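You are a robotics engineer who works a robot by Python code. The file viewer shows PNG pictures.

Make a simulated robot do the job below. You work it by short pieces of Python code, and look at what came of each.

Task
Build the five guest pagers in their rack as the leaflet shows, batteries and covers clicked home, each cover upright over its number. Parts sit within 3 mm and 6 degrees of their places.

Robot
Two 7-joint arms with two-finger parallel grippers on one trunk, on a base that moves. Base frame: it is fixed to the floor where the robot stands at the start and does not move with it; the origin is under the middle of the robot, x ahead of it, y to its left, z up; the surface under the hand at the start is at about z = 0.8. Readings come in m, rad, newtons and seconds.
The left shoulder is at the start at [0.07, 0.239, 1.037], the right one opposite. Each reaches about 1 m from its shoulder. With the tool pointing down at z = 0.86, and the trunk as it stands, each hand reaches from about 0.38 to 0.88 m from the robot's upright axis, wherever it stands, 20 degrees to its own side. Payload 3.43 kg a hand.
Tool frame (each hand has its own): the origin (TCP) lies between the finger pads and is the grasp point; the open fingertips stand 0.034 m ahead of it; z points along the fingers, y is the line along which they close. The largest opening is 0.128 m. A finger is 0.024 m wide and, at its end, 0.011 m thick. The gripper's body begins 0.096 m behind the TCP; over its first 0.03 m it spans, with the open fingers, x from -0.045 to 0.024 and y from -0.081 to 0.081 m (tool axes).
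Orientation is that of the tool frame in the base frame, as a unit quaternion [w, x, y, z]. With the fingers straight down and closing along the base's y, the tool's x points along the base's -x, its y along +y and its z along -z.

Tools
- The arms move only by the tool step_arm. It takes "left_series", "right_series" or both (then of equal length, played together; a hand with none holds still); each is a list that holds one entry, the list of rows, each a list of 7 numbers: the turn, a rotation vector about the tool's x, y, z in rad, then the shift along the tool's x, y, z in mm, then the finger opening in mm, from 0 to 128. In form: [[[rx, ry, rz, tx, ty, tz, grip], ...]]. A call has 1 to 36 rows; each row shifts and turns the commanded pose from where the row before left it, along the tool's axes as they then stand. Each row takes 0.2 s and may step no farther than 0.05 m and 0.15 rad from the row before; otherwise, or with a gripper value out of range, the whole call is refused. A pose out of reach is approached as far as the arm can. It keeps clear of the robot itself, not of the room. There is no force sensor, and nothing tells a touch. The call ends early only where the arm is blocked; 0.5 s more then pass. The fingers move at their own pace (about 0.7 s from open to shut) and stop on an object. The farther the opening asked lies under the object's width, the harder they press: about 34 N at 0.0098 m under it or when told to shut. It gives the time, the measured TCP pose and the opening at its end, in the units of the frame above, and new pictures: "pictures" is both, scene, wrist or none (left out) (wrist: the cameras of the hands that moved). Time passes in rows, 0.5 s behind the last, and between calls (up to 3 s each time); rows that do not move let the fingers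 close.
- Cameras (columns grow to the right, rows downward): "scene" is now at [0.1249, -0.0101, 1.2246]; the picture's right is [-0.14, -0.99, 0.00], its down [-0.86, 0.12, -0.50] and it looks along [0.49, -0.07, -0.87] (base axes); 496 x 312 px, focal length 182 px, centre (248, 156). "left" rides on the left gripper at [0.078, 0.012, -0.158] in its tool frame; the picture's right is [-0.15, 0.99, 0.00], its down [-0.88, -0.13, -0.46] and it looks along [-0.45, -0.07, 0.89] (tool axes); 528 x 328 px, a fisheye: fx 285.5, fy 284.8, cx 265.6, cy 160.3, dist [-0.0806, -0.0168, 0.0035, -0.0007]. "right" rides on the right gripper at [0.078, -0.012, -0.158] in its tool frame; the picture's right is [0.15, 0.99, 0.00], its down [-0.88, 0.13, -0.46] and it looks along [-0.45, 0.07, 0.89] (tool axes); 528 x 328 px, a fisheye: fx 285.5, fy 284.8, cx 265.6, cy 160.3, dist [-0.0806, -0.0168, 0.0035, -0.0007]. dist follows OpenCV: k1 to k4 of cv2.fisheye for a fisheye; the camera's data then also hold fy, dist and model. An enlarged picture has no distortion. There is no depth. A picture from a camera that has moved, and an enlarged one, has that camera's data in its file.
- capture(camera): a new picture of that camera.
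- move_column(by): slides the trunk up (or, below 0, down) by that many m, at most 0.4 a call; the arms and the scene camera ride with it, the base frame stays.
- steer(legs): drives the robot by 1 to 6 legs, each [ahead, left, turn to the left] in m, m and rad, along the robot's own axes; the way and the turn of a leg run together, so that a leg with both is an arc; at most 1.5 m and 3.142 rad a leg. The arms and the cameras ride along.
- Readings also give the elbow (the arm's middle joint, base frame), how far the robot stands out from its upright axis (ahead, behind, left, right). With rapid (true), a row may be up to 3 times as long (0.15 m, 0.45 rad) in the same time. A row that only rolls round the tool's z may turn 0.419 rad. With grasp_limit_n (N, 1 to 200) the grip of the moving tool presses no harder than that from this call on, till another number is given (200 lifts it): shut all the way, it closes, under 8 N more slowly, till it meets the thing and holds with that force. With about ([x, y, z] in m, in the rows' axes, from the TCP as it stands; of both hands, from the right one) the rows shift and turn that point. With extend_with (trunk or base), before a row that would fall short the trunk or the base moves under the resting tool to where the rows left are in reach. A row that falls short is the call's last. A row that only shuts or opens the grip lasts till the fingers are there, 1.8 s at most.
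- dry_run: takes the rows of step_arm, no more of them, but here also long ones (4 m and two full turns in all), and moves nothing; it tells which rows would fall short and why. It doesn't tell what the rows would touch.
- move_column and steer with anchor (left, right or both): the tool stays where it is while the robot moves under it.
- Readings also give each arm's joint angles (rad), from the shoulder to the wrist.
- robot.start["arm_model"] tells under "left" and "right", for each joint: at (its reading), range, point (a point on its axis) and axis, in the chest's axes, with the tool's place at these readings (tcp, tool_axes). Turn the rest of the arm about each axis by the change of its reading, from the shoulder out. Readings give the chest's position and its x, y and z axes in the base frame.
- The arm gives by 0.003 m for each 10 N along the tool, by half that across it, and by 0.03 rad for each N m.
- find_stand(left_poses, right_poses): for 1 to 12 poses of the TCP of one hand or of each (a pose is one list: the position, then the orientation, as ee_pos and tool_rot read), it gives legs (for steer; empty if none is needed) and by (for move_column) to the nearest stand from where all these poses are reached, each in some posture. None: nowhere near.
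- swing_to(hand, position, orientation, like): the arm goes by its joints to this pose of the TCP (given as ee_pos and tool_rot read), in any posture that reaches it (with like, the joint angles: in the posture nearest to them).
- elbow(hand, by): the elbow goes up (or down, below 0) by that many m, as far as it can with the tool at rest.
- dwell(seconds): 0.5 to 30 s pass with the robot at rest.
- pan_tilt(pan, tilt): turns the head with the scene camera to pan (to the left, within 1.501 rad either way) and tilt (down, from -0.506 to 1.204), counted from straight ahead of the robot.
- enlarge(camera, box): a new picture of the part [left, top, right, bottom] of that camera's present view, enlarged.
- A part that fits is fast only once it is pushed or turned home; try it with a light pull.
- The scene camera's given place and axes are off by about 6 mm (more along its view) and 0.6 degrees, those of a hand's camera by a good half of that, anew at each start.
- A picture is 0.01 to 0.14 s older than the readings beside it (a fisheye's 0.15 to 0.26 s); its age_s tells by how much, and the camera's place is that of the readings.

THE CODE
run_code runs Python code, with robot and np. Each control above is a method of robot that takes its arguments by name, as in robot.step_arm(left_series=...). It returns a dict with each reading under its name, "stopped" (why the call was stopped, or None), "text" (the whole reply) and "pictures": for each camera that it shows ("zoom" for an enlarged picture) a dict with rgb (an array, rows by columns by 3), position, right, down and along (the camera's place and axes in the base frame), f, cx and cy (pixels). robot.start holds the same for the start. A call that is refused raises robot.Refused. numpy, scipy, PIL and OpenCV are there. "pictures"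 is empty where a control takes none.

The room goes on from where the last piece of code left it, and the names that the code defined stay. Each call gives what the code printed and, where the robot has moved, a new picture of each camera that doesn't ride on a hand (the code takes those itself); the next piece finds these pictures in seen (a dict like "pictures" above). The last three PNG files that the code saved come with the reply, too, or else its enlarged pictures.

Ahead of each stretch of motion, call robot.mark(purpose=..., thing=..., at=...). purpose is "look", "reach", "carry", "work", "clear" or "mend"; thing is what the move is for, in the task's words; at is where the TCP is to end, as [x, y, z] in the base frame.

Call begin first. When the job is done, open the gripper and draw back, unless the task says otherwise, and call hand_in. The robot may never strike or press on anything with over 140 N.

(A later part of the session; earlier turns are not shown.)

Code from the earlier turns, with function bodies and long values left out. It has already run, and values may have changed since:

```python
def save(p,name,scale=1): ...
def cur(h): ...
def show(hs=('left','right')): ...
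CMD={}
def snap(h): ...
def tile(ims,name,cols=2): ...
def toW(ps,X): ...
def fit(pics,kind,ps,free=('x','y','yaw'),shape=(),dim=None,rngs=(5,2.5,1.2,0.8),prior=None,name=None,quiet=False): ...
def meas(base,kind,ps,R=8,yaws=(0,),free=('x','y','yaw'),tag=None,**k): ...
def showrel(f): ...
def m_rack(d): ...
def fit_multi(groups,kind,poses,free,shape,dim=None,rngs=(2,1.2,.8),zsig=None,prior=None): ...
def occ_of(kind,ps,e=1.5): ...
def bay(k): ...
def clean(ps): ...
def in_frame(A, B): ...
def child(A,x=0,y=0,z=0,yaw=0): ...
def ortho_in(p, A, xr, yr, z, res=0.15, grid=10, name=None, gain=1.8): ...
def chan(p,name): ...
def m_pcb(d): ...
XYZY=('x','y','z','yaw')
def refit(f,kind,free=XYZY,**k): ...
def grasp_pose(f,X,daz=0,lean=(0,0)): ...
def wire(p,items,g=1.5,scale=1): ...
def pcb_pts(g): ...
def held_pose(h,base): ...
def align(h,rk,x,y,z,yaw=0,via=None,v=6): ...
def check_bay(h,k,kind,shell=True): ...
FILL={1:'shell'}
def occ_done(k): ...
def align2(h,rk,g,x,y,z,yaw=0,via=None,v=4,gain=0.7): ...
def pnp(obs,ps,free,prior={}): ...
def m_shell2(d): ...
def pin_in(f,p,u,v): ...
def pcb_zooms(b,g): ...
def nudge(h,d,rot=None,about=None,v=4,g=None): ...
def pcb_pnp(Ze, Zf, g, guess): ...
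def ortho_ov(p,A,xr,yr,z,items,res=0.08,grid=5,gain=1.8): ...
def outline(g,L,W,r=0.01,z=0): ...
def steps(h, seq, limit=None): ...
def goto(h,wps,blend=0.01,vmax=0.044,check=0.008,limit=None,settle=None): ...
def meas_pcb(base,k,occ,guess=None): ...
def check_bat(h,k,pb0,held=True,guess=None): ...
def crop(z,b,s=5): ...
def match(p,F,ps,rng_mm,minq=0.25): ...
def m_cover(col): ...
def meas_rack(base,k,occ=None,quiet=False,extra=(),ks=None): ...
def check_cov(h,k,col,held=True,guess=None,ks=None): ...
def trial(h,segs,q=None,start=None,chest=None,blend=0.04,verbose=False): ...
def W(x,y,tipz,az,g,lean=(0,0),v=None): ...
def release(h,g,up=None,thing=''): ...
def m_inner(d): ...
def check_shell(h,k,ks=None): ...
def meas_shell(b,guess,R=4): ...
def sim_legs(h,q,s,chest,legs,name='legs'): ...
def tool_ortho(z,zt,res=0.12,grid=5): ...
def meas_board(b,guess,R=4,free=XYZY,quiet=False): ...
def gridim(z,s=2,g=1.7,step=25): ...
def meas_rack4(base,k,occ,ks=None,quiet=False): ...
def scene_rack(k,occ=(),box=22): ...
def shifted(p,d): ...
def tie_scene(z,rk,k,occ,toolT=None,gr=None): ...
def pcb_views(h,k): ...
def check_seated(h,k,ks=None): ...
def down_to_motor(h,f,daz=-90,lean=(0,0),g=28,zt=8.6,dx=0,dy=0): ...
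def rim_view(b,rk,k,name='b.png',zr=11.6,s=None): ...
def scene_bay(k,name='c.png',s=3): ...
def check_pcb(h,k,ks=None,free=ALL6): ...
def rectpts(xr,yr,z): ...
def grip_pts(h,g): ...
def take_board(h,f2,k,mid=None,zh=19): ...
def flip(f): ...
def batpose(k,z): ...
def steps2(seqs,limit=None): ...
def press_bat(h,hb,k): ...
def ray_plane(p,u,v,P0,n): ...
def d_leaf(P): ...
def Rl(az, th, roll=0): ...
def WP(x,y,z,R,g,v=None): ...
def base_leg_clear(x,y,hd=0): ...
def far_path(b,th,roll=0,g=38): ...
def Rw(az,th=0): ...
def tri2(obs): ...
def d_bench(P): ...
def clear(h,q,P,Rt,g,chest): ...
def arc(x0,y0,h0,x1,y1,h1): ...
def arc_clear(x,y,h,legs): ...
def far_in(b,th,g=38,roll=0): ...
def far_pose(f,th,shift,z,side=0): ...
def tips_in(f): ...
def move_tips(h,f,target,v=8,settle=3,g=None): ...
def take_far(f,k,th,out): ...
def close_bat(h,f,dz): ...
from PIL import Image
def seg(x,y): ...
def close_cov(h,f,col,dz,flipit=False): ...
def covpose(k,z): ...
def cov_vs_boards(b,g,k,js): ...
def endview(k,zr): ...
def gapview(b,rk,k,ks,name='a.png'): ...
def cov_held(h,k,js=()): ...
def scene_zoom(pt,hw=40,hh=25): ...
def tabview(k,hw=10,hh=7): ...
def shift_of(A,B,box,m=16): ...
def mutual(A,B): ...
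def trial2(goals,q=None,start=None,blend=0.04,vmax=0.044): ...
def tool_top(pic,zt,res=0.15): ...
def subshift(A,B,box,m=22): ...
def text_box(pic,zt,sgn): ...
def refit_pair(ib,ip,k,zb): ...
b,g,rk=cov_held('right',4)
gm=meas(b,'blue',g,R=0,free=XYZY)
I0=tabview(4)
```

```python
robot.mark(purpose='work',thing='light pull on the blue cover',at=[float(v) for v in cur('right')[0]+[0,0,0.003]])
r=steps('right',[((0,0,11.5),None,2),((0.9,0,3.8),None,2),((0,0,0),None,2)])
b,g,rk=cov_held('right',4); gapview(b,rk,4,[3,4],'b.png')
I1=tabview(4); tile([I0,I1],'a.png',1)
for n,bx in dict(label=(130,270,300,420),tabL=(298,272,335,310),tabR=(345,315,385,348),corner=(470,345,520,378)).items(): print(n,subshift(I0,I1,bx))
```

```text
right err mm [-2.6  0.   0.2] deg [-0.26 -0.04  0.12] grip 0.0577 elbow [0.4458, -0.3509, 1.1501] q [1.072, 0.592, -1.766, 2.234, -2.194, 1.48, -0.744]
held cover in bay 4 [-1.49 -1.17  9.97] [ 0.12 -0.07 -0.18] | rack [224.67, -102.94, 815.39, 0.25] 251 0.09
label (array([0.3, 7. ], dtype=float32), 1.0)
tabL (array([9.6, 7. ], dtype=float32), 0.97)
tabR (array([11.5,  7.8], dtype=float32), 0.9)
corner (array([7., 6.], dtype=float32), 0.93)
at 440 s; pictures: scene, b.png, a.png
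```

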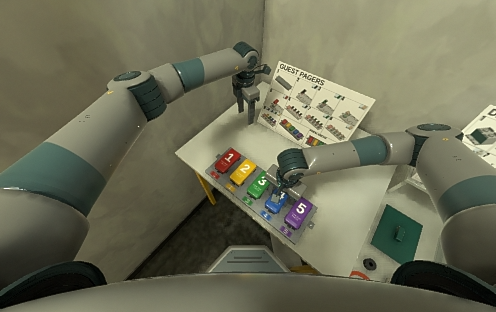

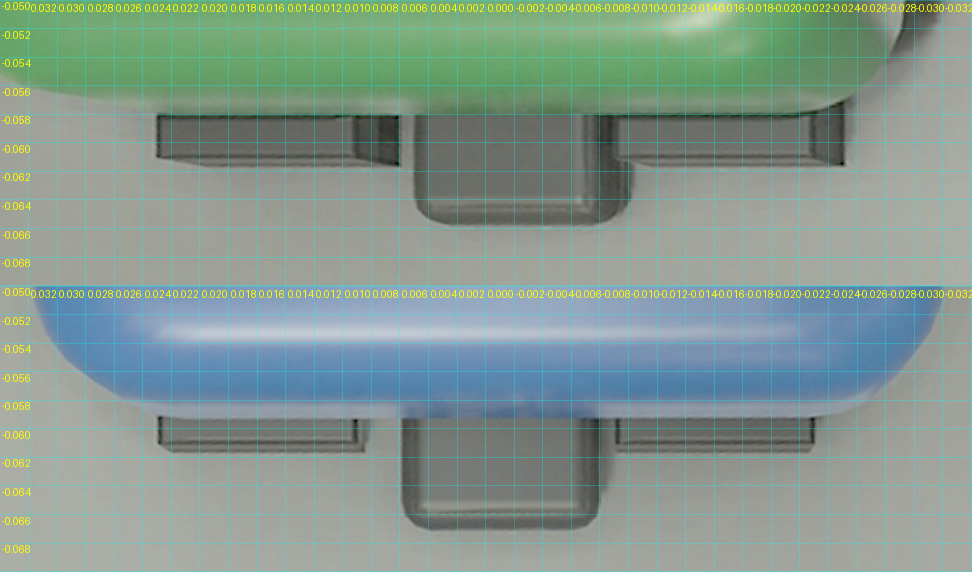

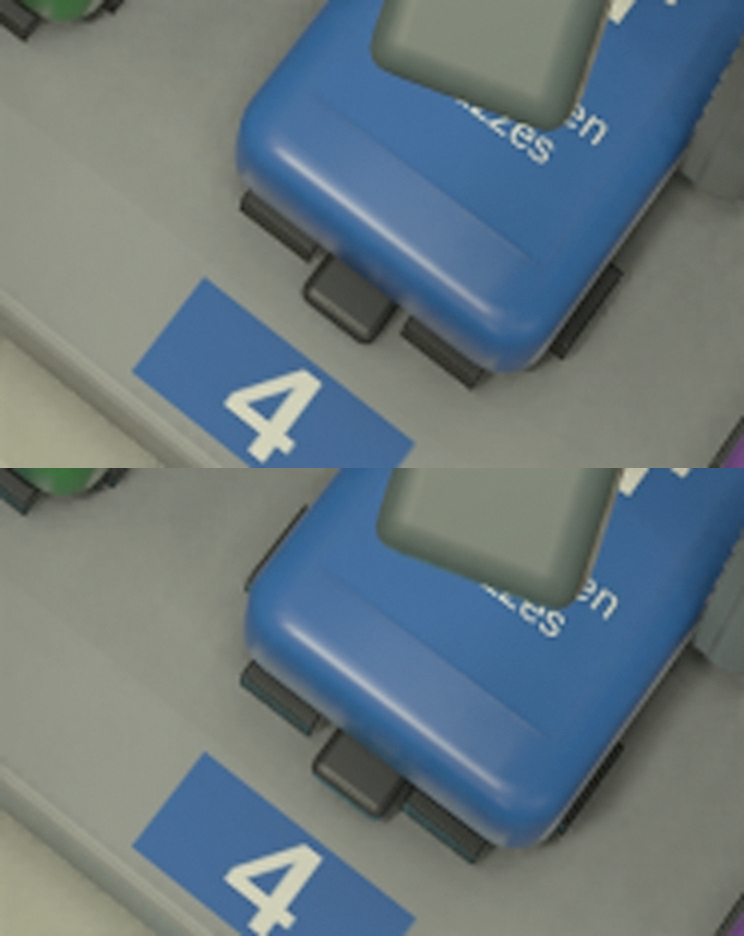

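```python
robot.mark(purpose='carry',thing='pager 4 back on its seat',at=[float(v) for v in cur('right')[0]-[0,0,0.003]])
r=steps('right',[((0.6,0.3,-3.6),None,2),((0,0,0),None,2)])
b,g,rk=cov_held('right',4); gapview(b,rk,4,[3,4,5])
P,R,g_=CMD['right']
for park in [(380,-290,930,160),(400,-300,940,180)]:
    wR=[(P+[0,0,0.045],R,72,20),W(*park,72)]
    trial('right',[('park',wR)])
```

```text
right err mm [-4.1 -1.4 -0.4] deg [-0.26  0.08  0.35] grip 0.0577 elbow [0.4442, -0.3518, 1.1497] q [1.068, 0.593, -1.768, 2.225, -2.197, 1.473, -0.756]
held cover in bay 4 [-0.36 -0.73  7.27] [ 0.59  0.05 -0.21] | rack [223.61, -104.96, 813.9, -0.01] 287 0.09
park: right 10 rows; min {'back': 292, 'left': 488, 'leafA': 198, 'leafG': 149, 'table': 188, 'bench': 160} err 0.0000 limit 0.12 end q [ 1.03  1.29 -1.41  2.36 -1.93  1.42 -1.02] sw 95 elbow [ 0.416 -0.621  1.262]
park: right 11 rows; min {'back': 290, 'left': 488, 'leafA': 198, 'leafG': 137, 'table': 187, 'bench': 161} err 0.0000 limit 0.12 end q [ 1.06  1.33 -1.41  2.33 -1.89  1.41 -1.44] sw 96 elbow [ 0.411 -0.632  1.274]
at 441 s; pictures: scene, a.png
```

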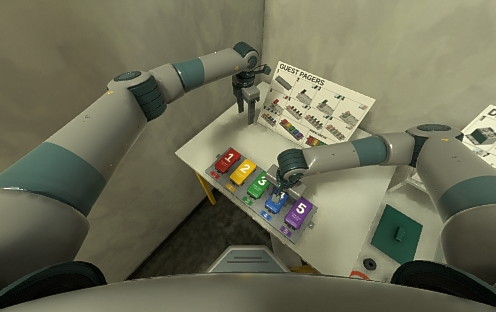

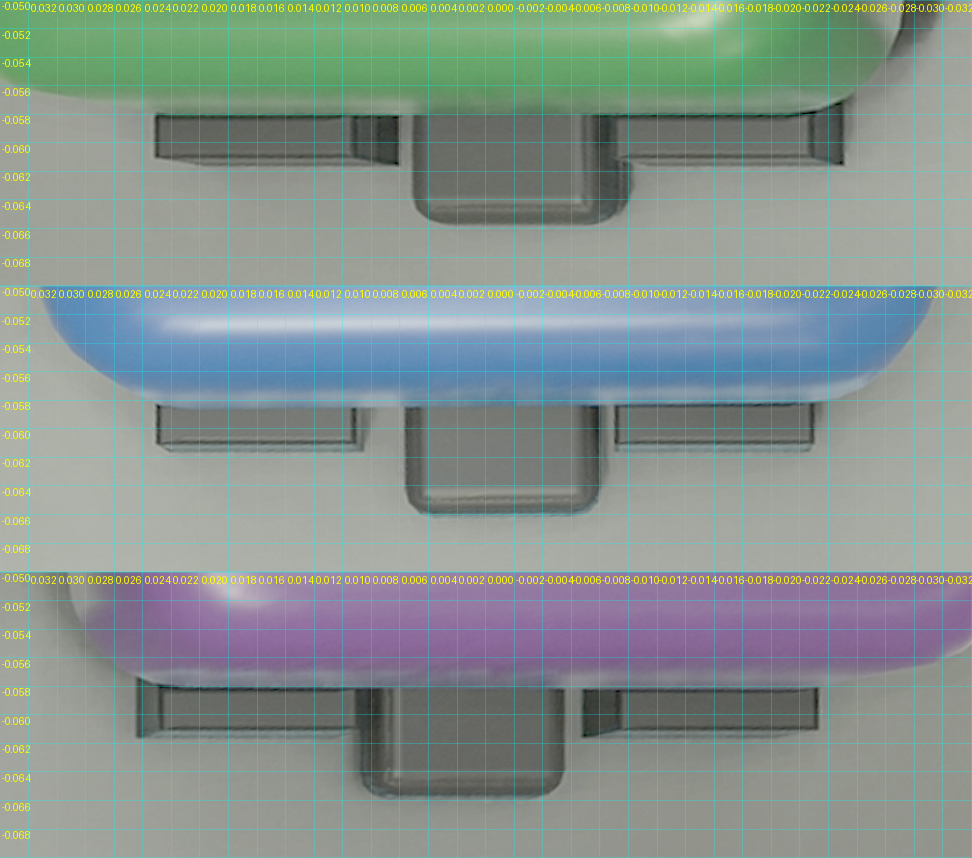

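```python
release('right',72,thing='blue cover'); FILL[4]='cover'
r=steps('right',[((0,0,20),None,2),((10,0,50),None,2),((0,0,0),None,2)])
b=snap('right'); save(b,'b.png',2)
rk=meas_rack4(b,4,occ_of('red',child(bay(4),z=4))+occ_of('shell',bay(4))+occ_done(4),ks=[1,2,3,4,5])
for k,col in zip(range(1,6),['red','yellow','green','blue','purple']):
    A=child(rk,0,-90*(k-4),0,0)
    gk=meas(b,col,child(A,0,0,7,0),R=2,free=('x','y','yaw'),quiet=True); t,a=in_frame(A,gk)
    gz=fit(gk['pic'],col,clean(gk),free=XYZY,rngs=(1.5,1,.8),quiet=True); t2_,a2=in_frame(A,gz)
    print(k,col,t.round(1),a[0].round(1),gk['n'],round(gk['rms'],2),'| z free',t2_.round(1),gz['n'],round(gz['rms'],2))
gapview(b,rk,4,[1,2,3,4,5])
```

```text
right grip 0.0716
right err mm [-3.7  0.  -0.6] deg [-0.15  0.08  0.12] grip 0.0716 elbow [0.4605, -0.3499, 1.1949] q [1.187, 0.618, -1.705, 2.327, -2.046, 1.538, -0.723]
rack {'x': 224.49, 'y': -103.78, 'z': 816.73, 'yaw': -0.17, 'n': 309.0, 'rms': 0.1} of 312 {}
1 red [-0.8 -2.4  7. ] -0.1 68 0.06 | z free [-0.9 -2.6  7.1] 71 0.06
2 yellow [0.2 0.3 7. ] -0.2 87 0.15 | z free [-0.3 -0.4  7.8] 94 0.1
3 green [-0.1 -0.9  7. ] 0.0 55 0.03 | z free [-0.  -0.6  6.4] 55 0.03
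4 blue [-0.7 -0.1  7. ] 0.6 93 0.08 | z free [-0.7 -0.1  7.5] 95 0.11
5 purple [-0.1  0.6  7. ] -0.2 56 0.02 | z free [-0.2  1.2  8.4] 62 0.03
at 444 s; pictures: scene, b.png, a.png
```

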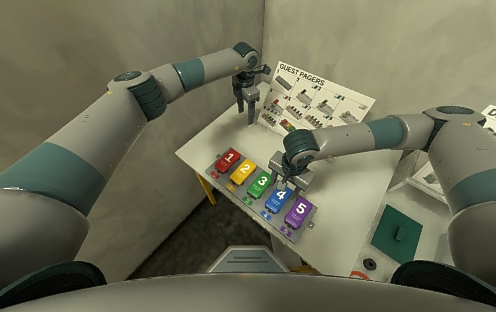

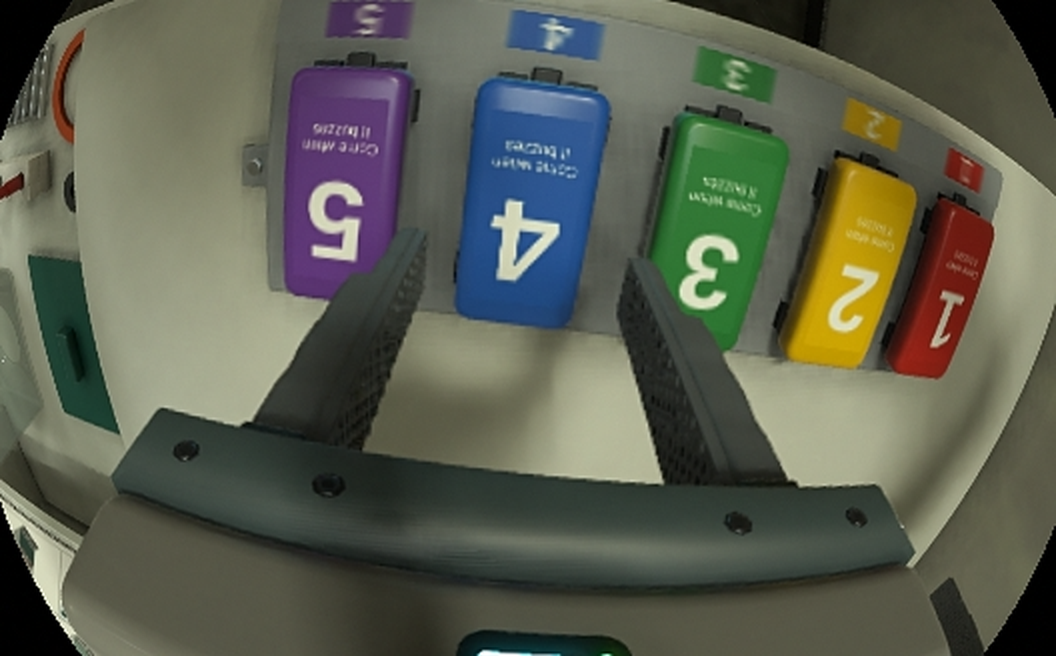

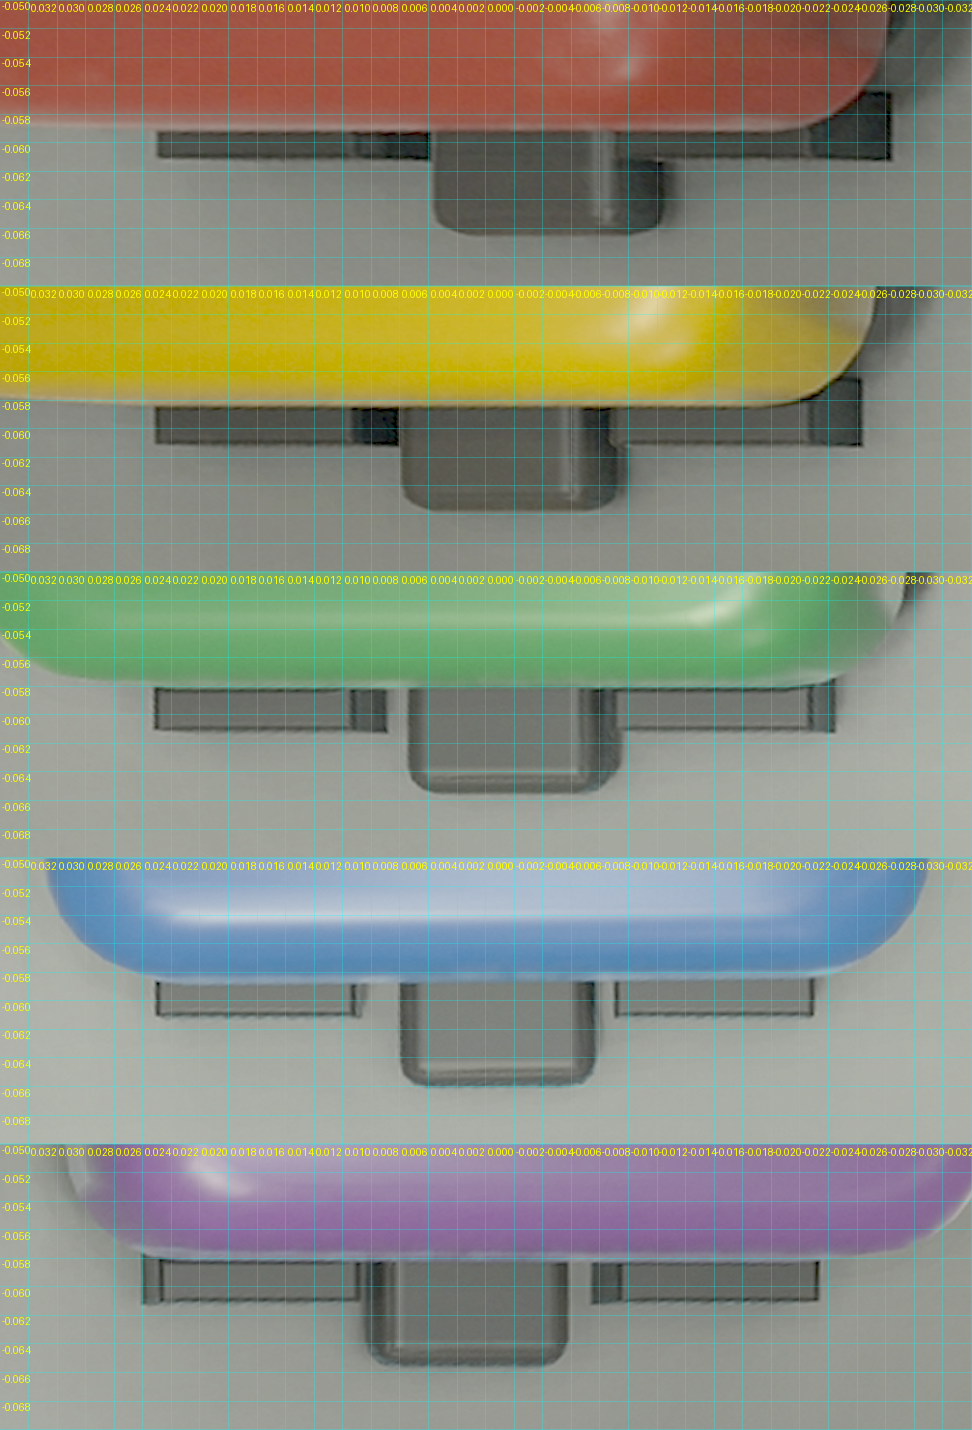

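```python
wR=[W(440,-250,945,165,72)]
trial('right',[('park',wR)])
robot.mark(purpose='clear',thing='finished rack of pagers',at=[0.44,-0.25,0.979])
r=goto('right',wR,settle=2)
zs=scene_zoom(toW(bay(3),[[-5,0,5]]),70,44); Image.fromarray((255*(zs['rgb']/255.)**0.7).astype(np.uint8)).resize((1240,780),Image.BICUBIC).save('a.png')
s=robot.capture(camera='scene')['pictures']['scene']; z=robot.enlarge(camera='scene',box=[160,45,450,228])['pictures']['zoom']; Image.fromarray(z['rgb']).resize((992,624),Image.BICUBIC).save('b.png')
show()
```

```text
park: right 8 rows; min {'back': 277, 'left': 497, 'leafA': 211, 'leafG': 116, 'table': 246, 'bench': 167} err 0.0000 limit 0.18 end q [ 1.13  1.21 -1.4   2.18 -1.84  1.46 -1.22] sw 91 elbow [ 0.436 -0.586  1.262]
right err mm [-0.4  0.5  1.7] deg [-0.23  0.03  0.3 ] grip 0.0716 elbow [0.4428, -0.5835, 1.2856] q [1.304, 1.206, -1.606, 2.182, -1.817, 1.398, -1.201]
left [0.3997 0.2069 0.962 ] cam az -19.9 z [ 0. -0. -1.] grip 0.0717 elbow [0.0616, 0.2599, 1.2289] q [1.309, 0.127, -1.457, 1.07, -1.84, 1.511, -0.098]
right [ 0.4396 -0.2495  0.9807] cam az 165.3 z [-0.0005 -0.004  -1.    ] grip 0.0716 elbow [0.4428, -0.5835, 1.2856] q [1.304, 1.206, -1.606, 2.182, -1.817, 1.398, -1.201]
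t 446.2 base [-0.1489, -0.2462, 0.689] chest [-0.1424, -0.2482, 1.3364] out [0.783, 0.299, 0.337, 0.703]
at 446 s; pictures: scene, a.png, b.png
```

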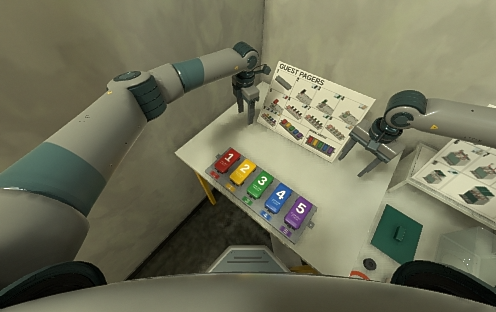

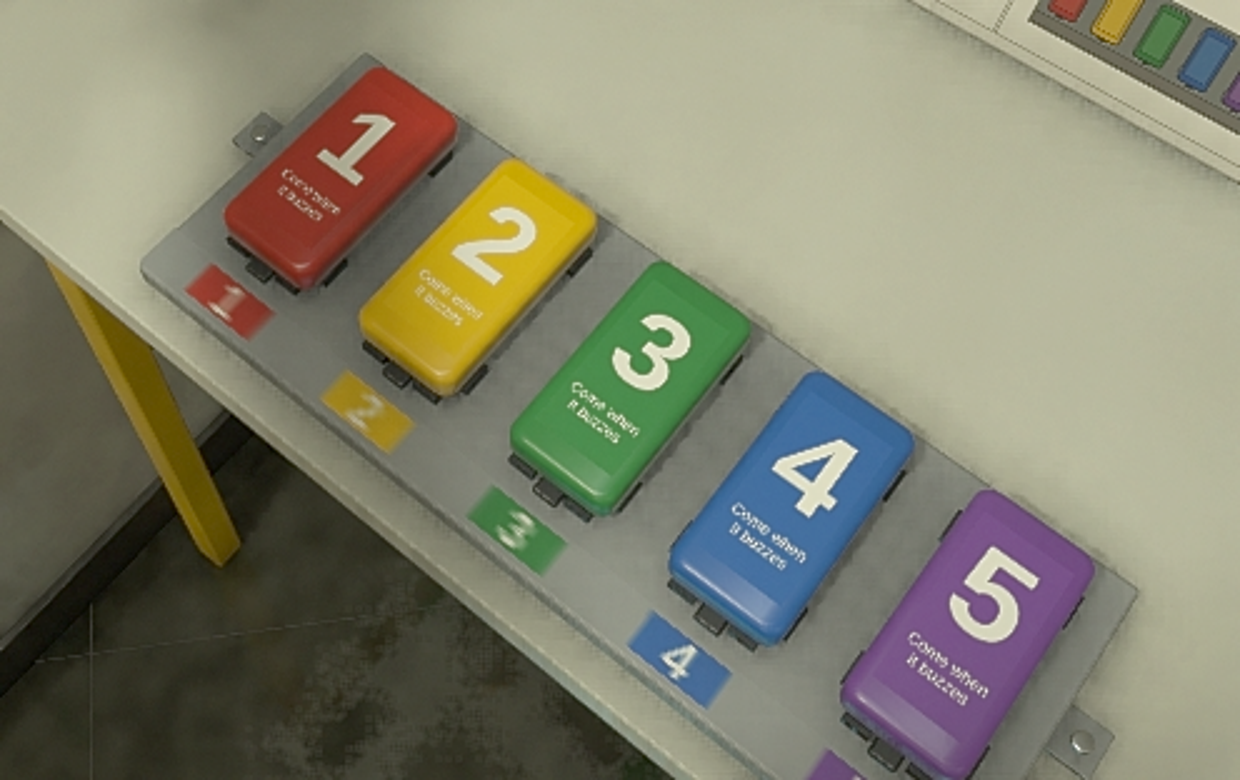

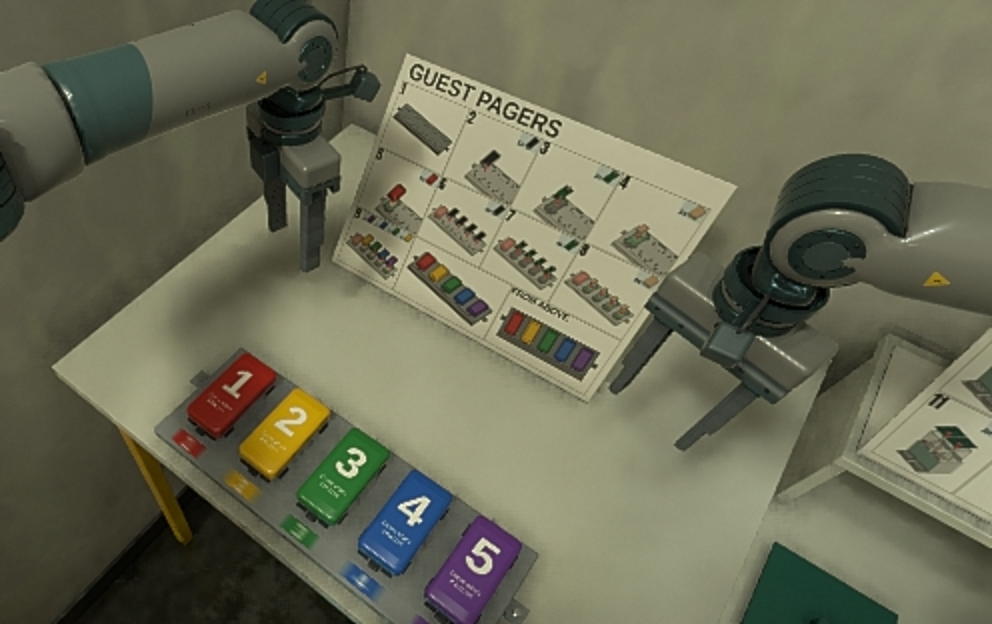

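Request:
hand_in()

```text
Handed in.
```

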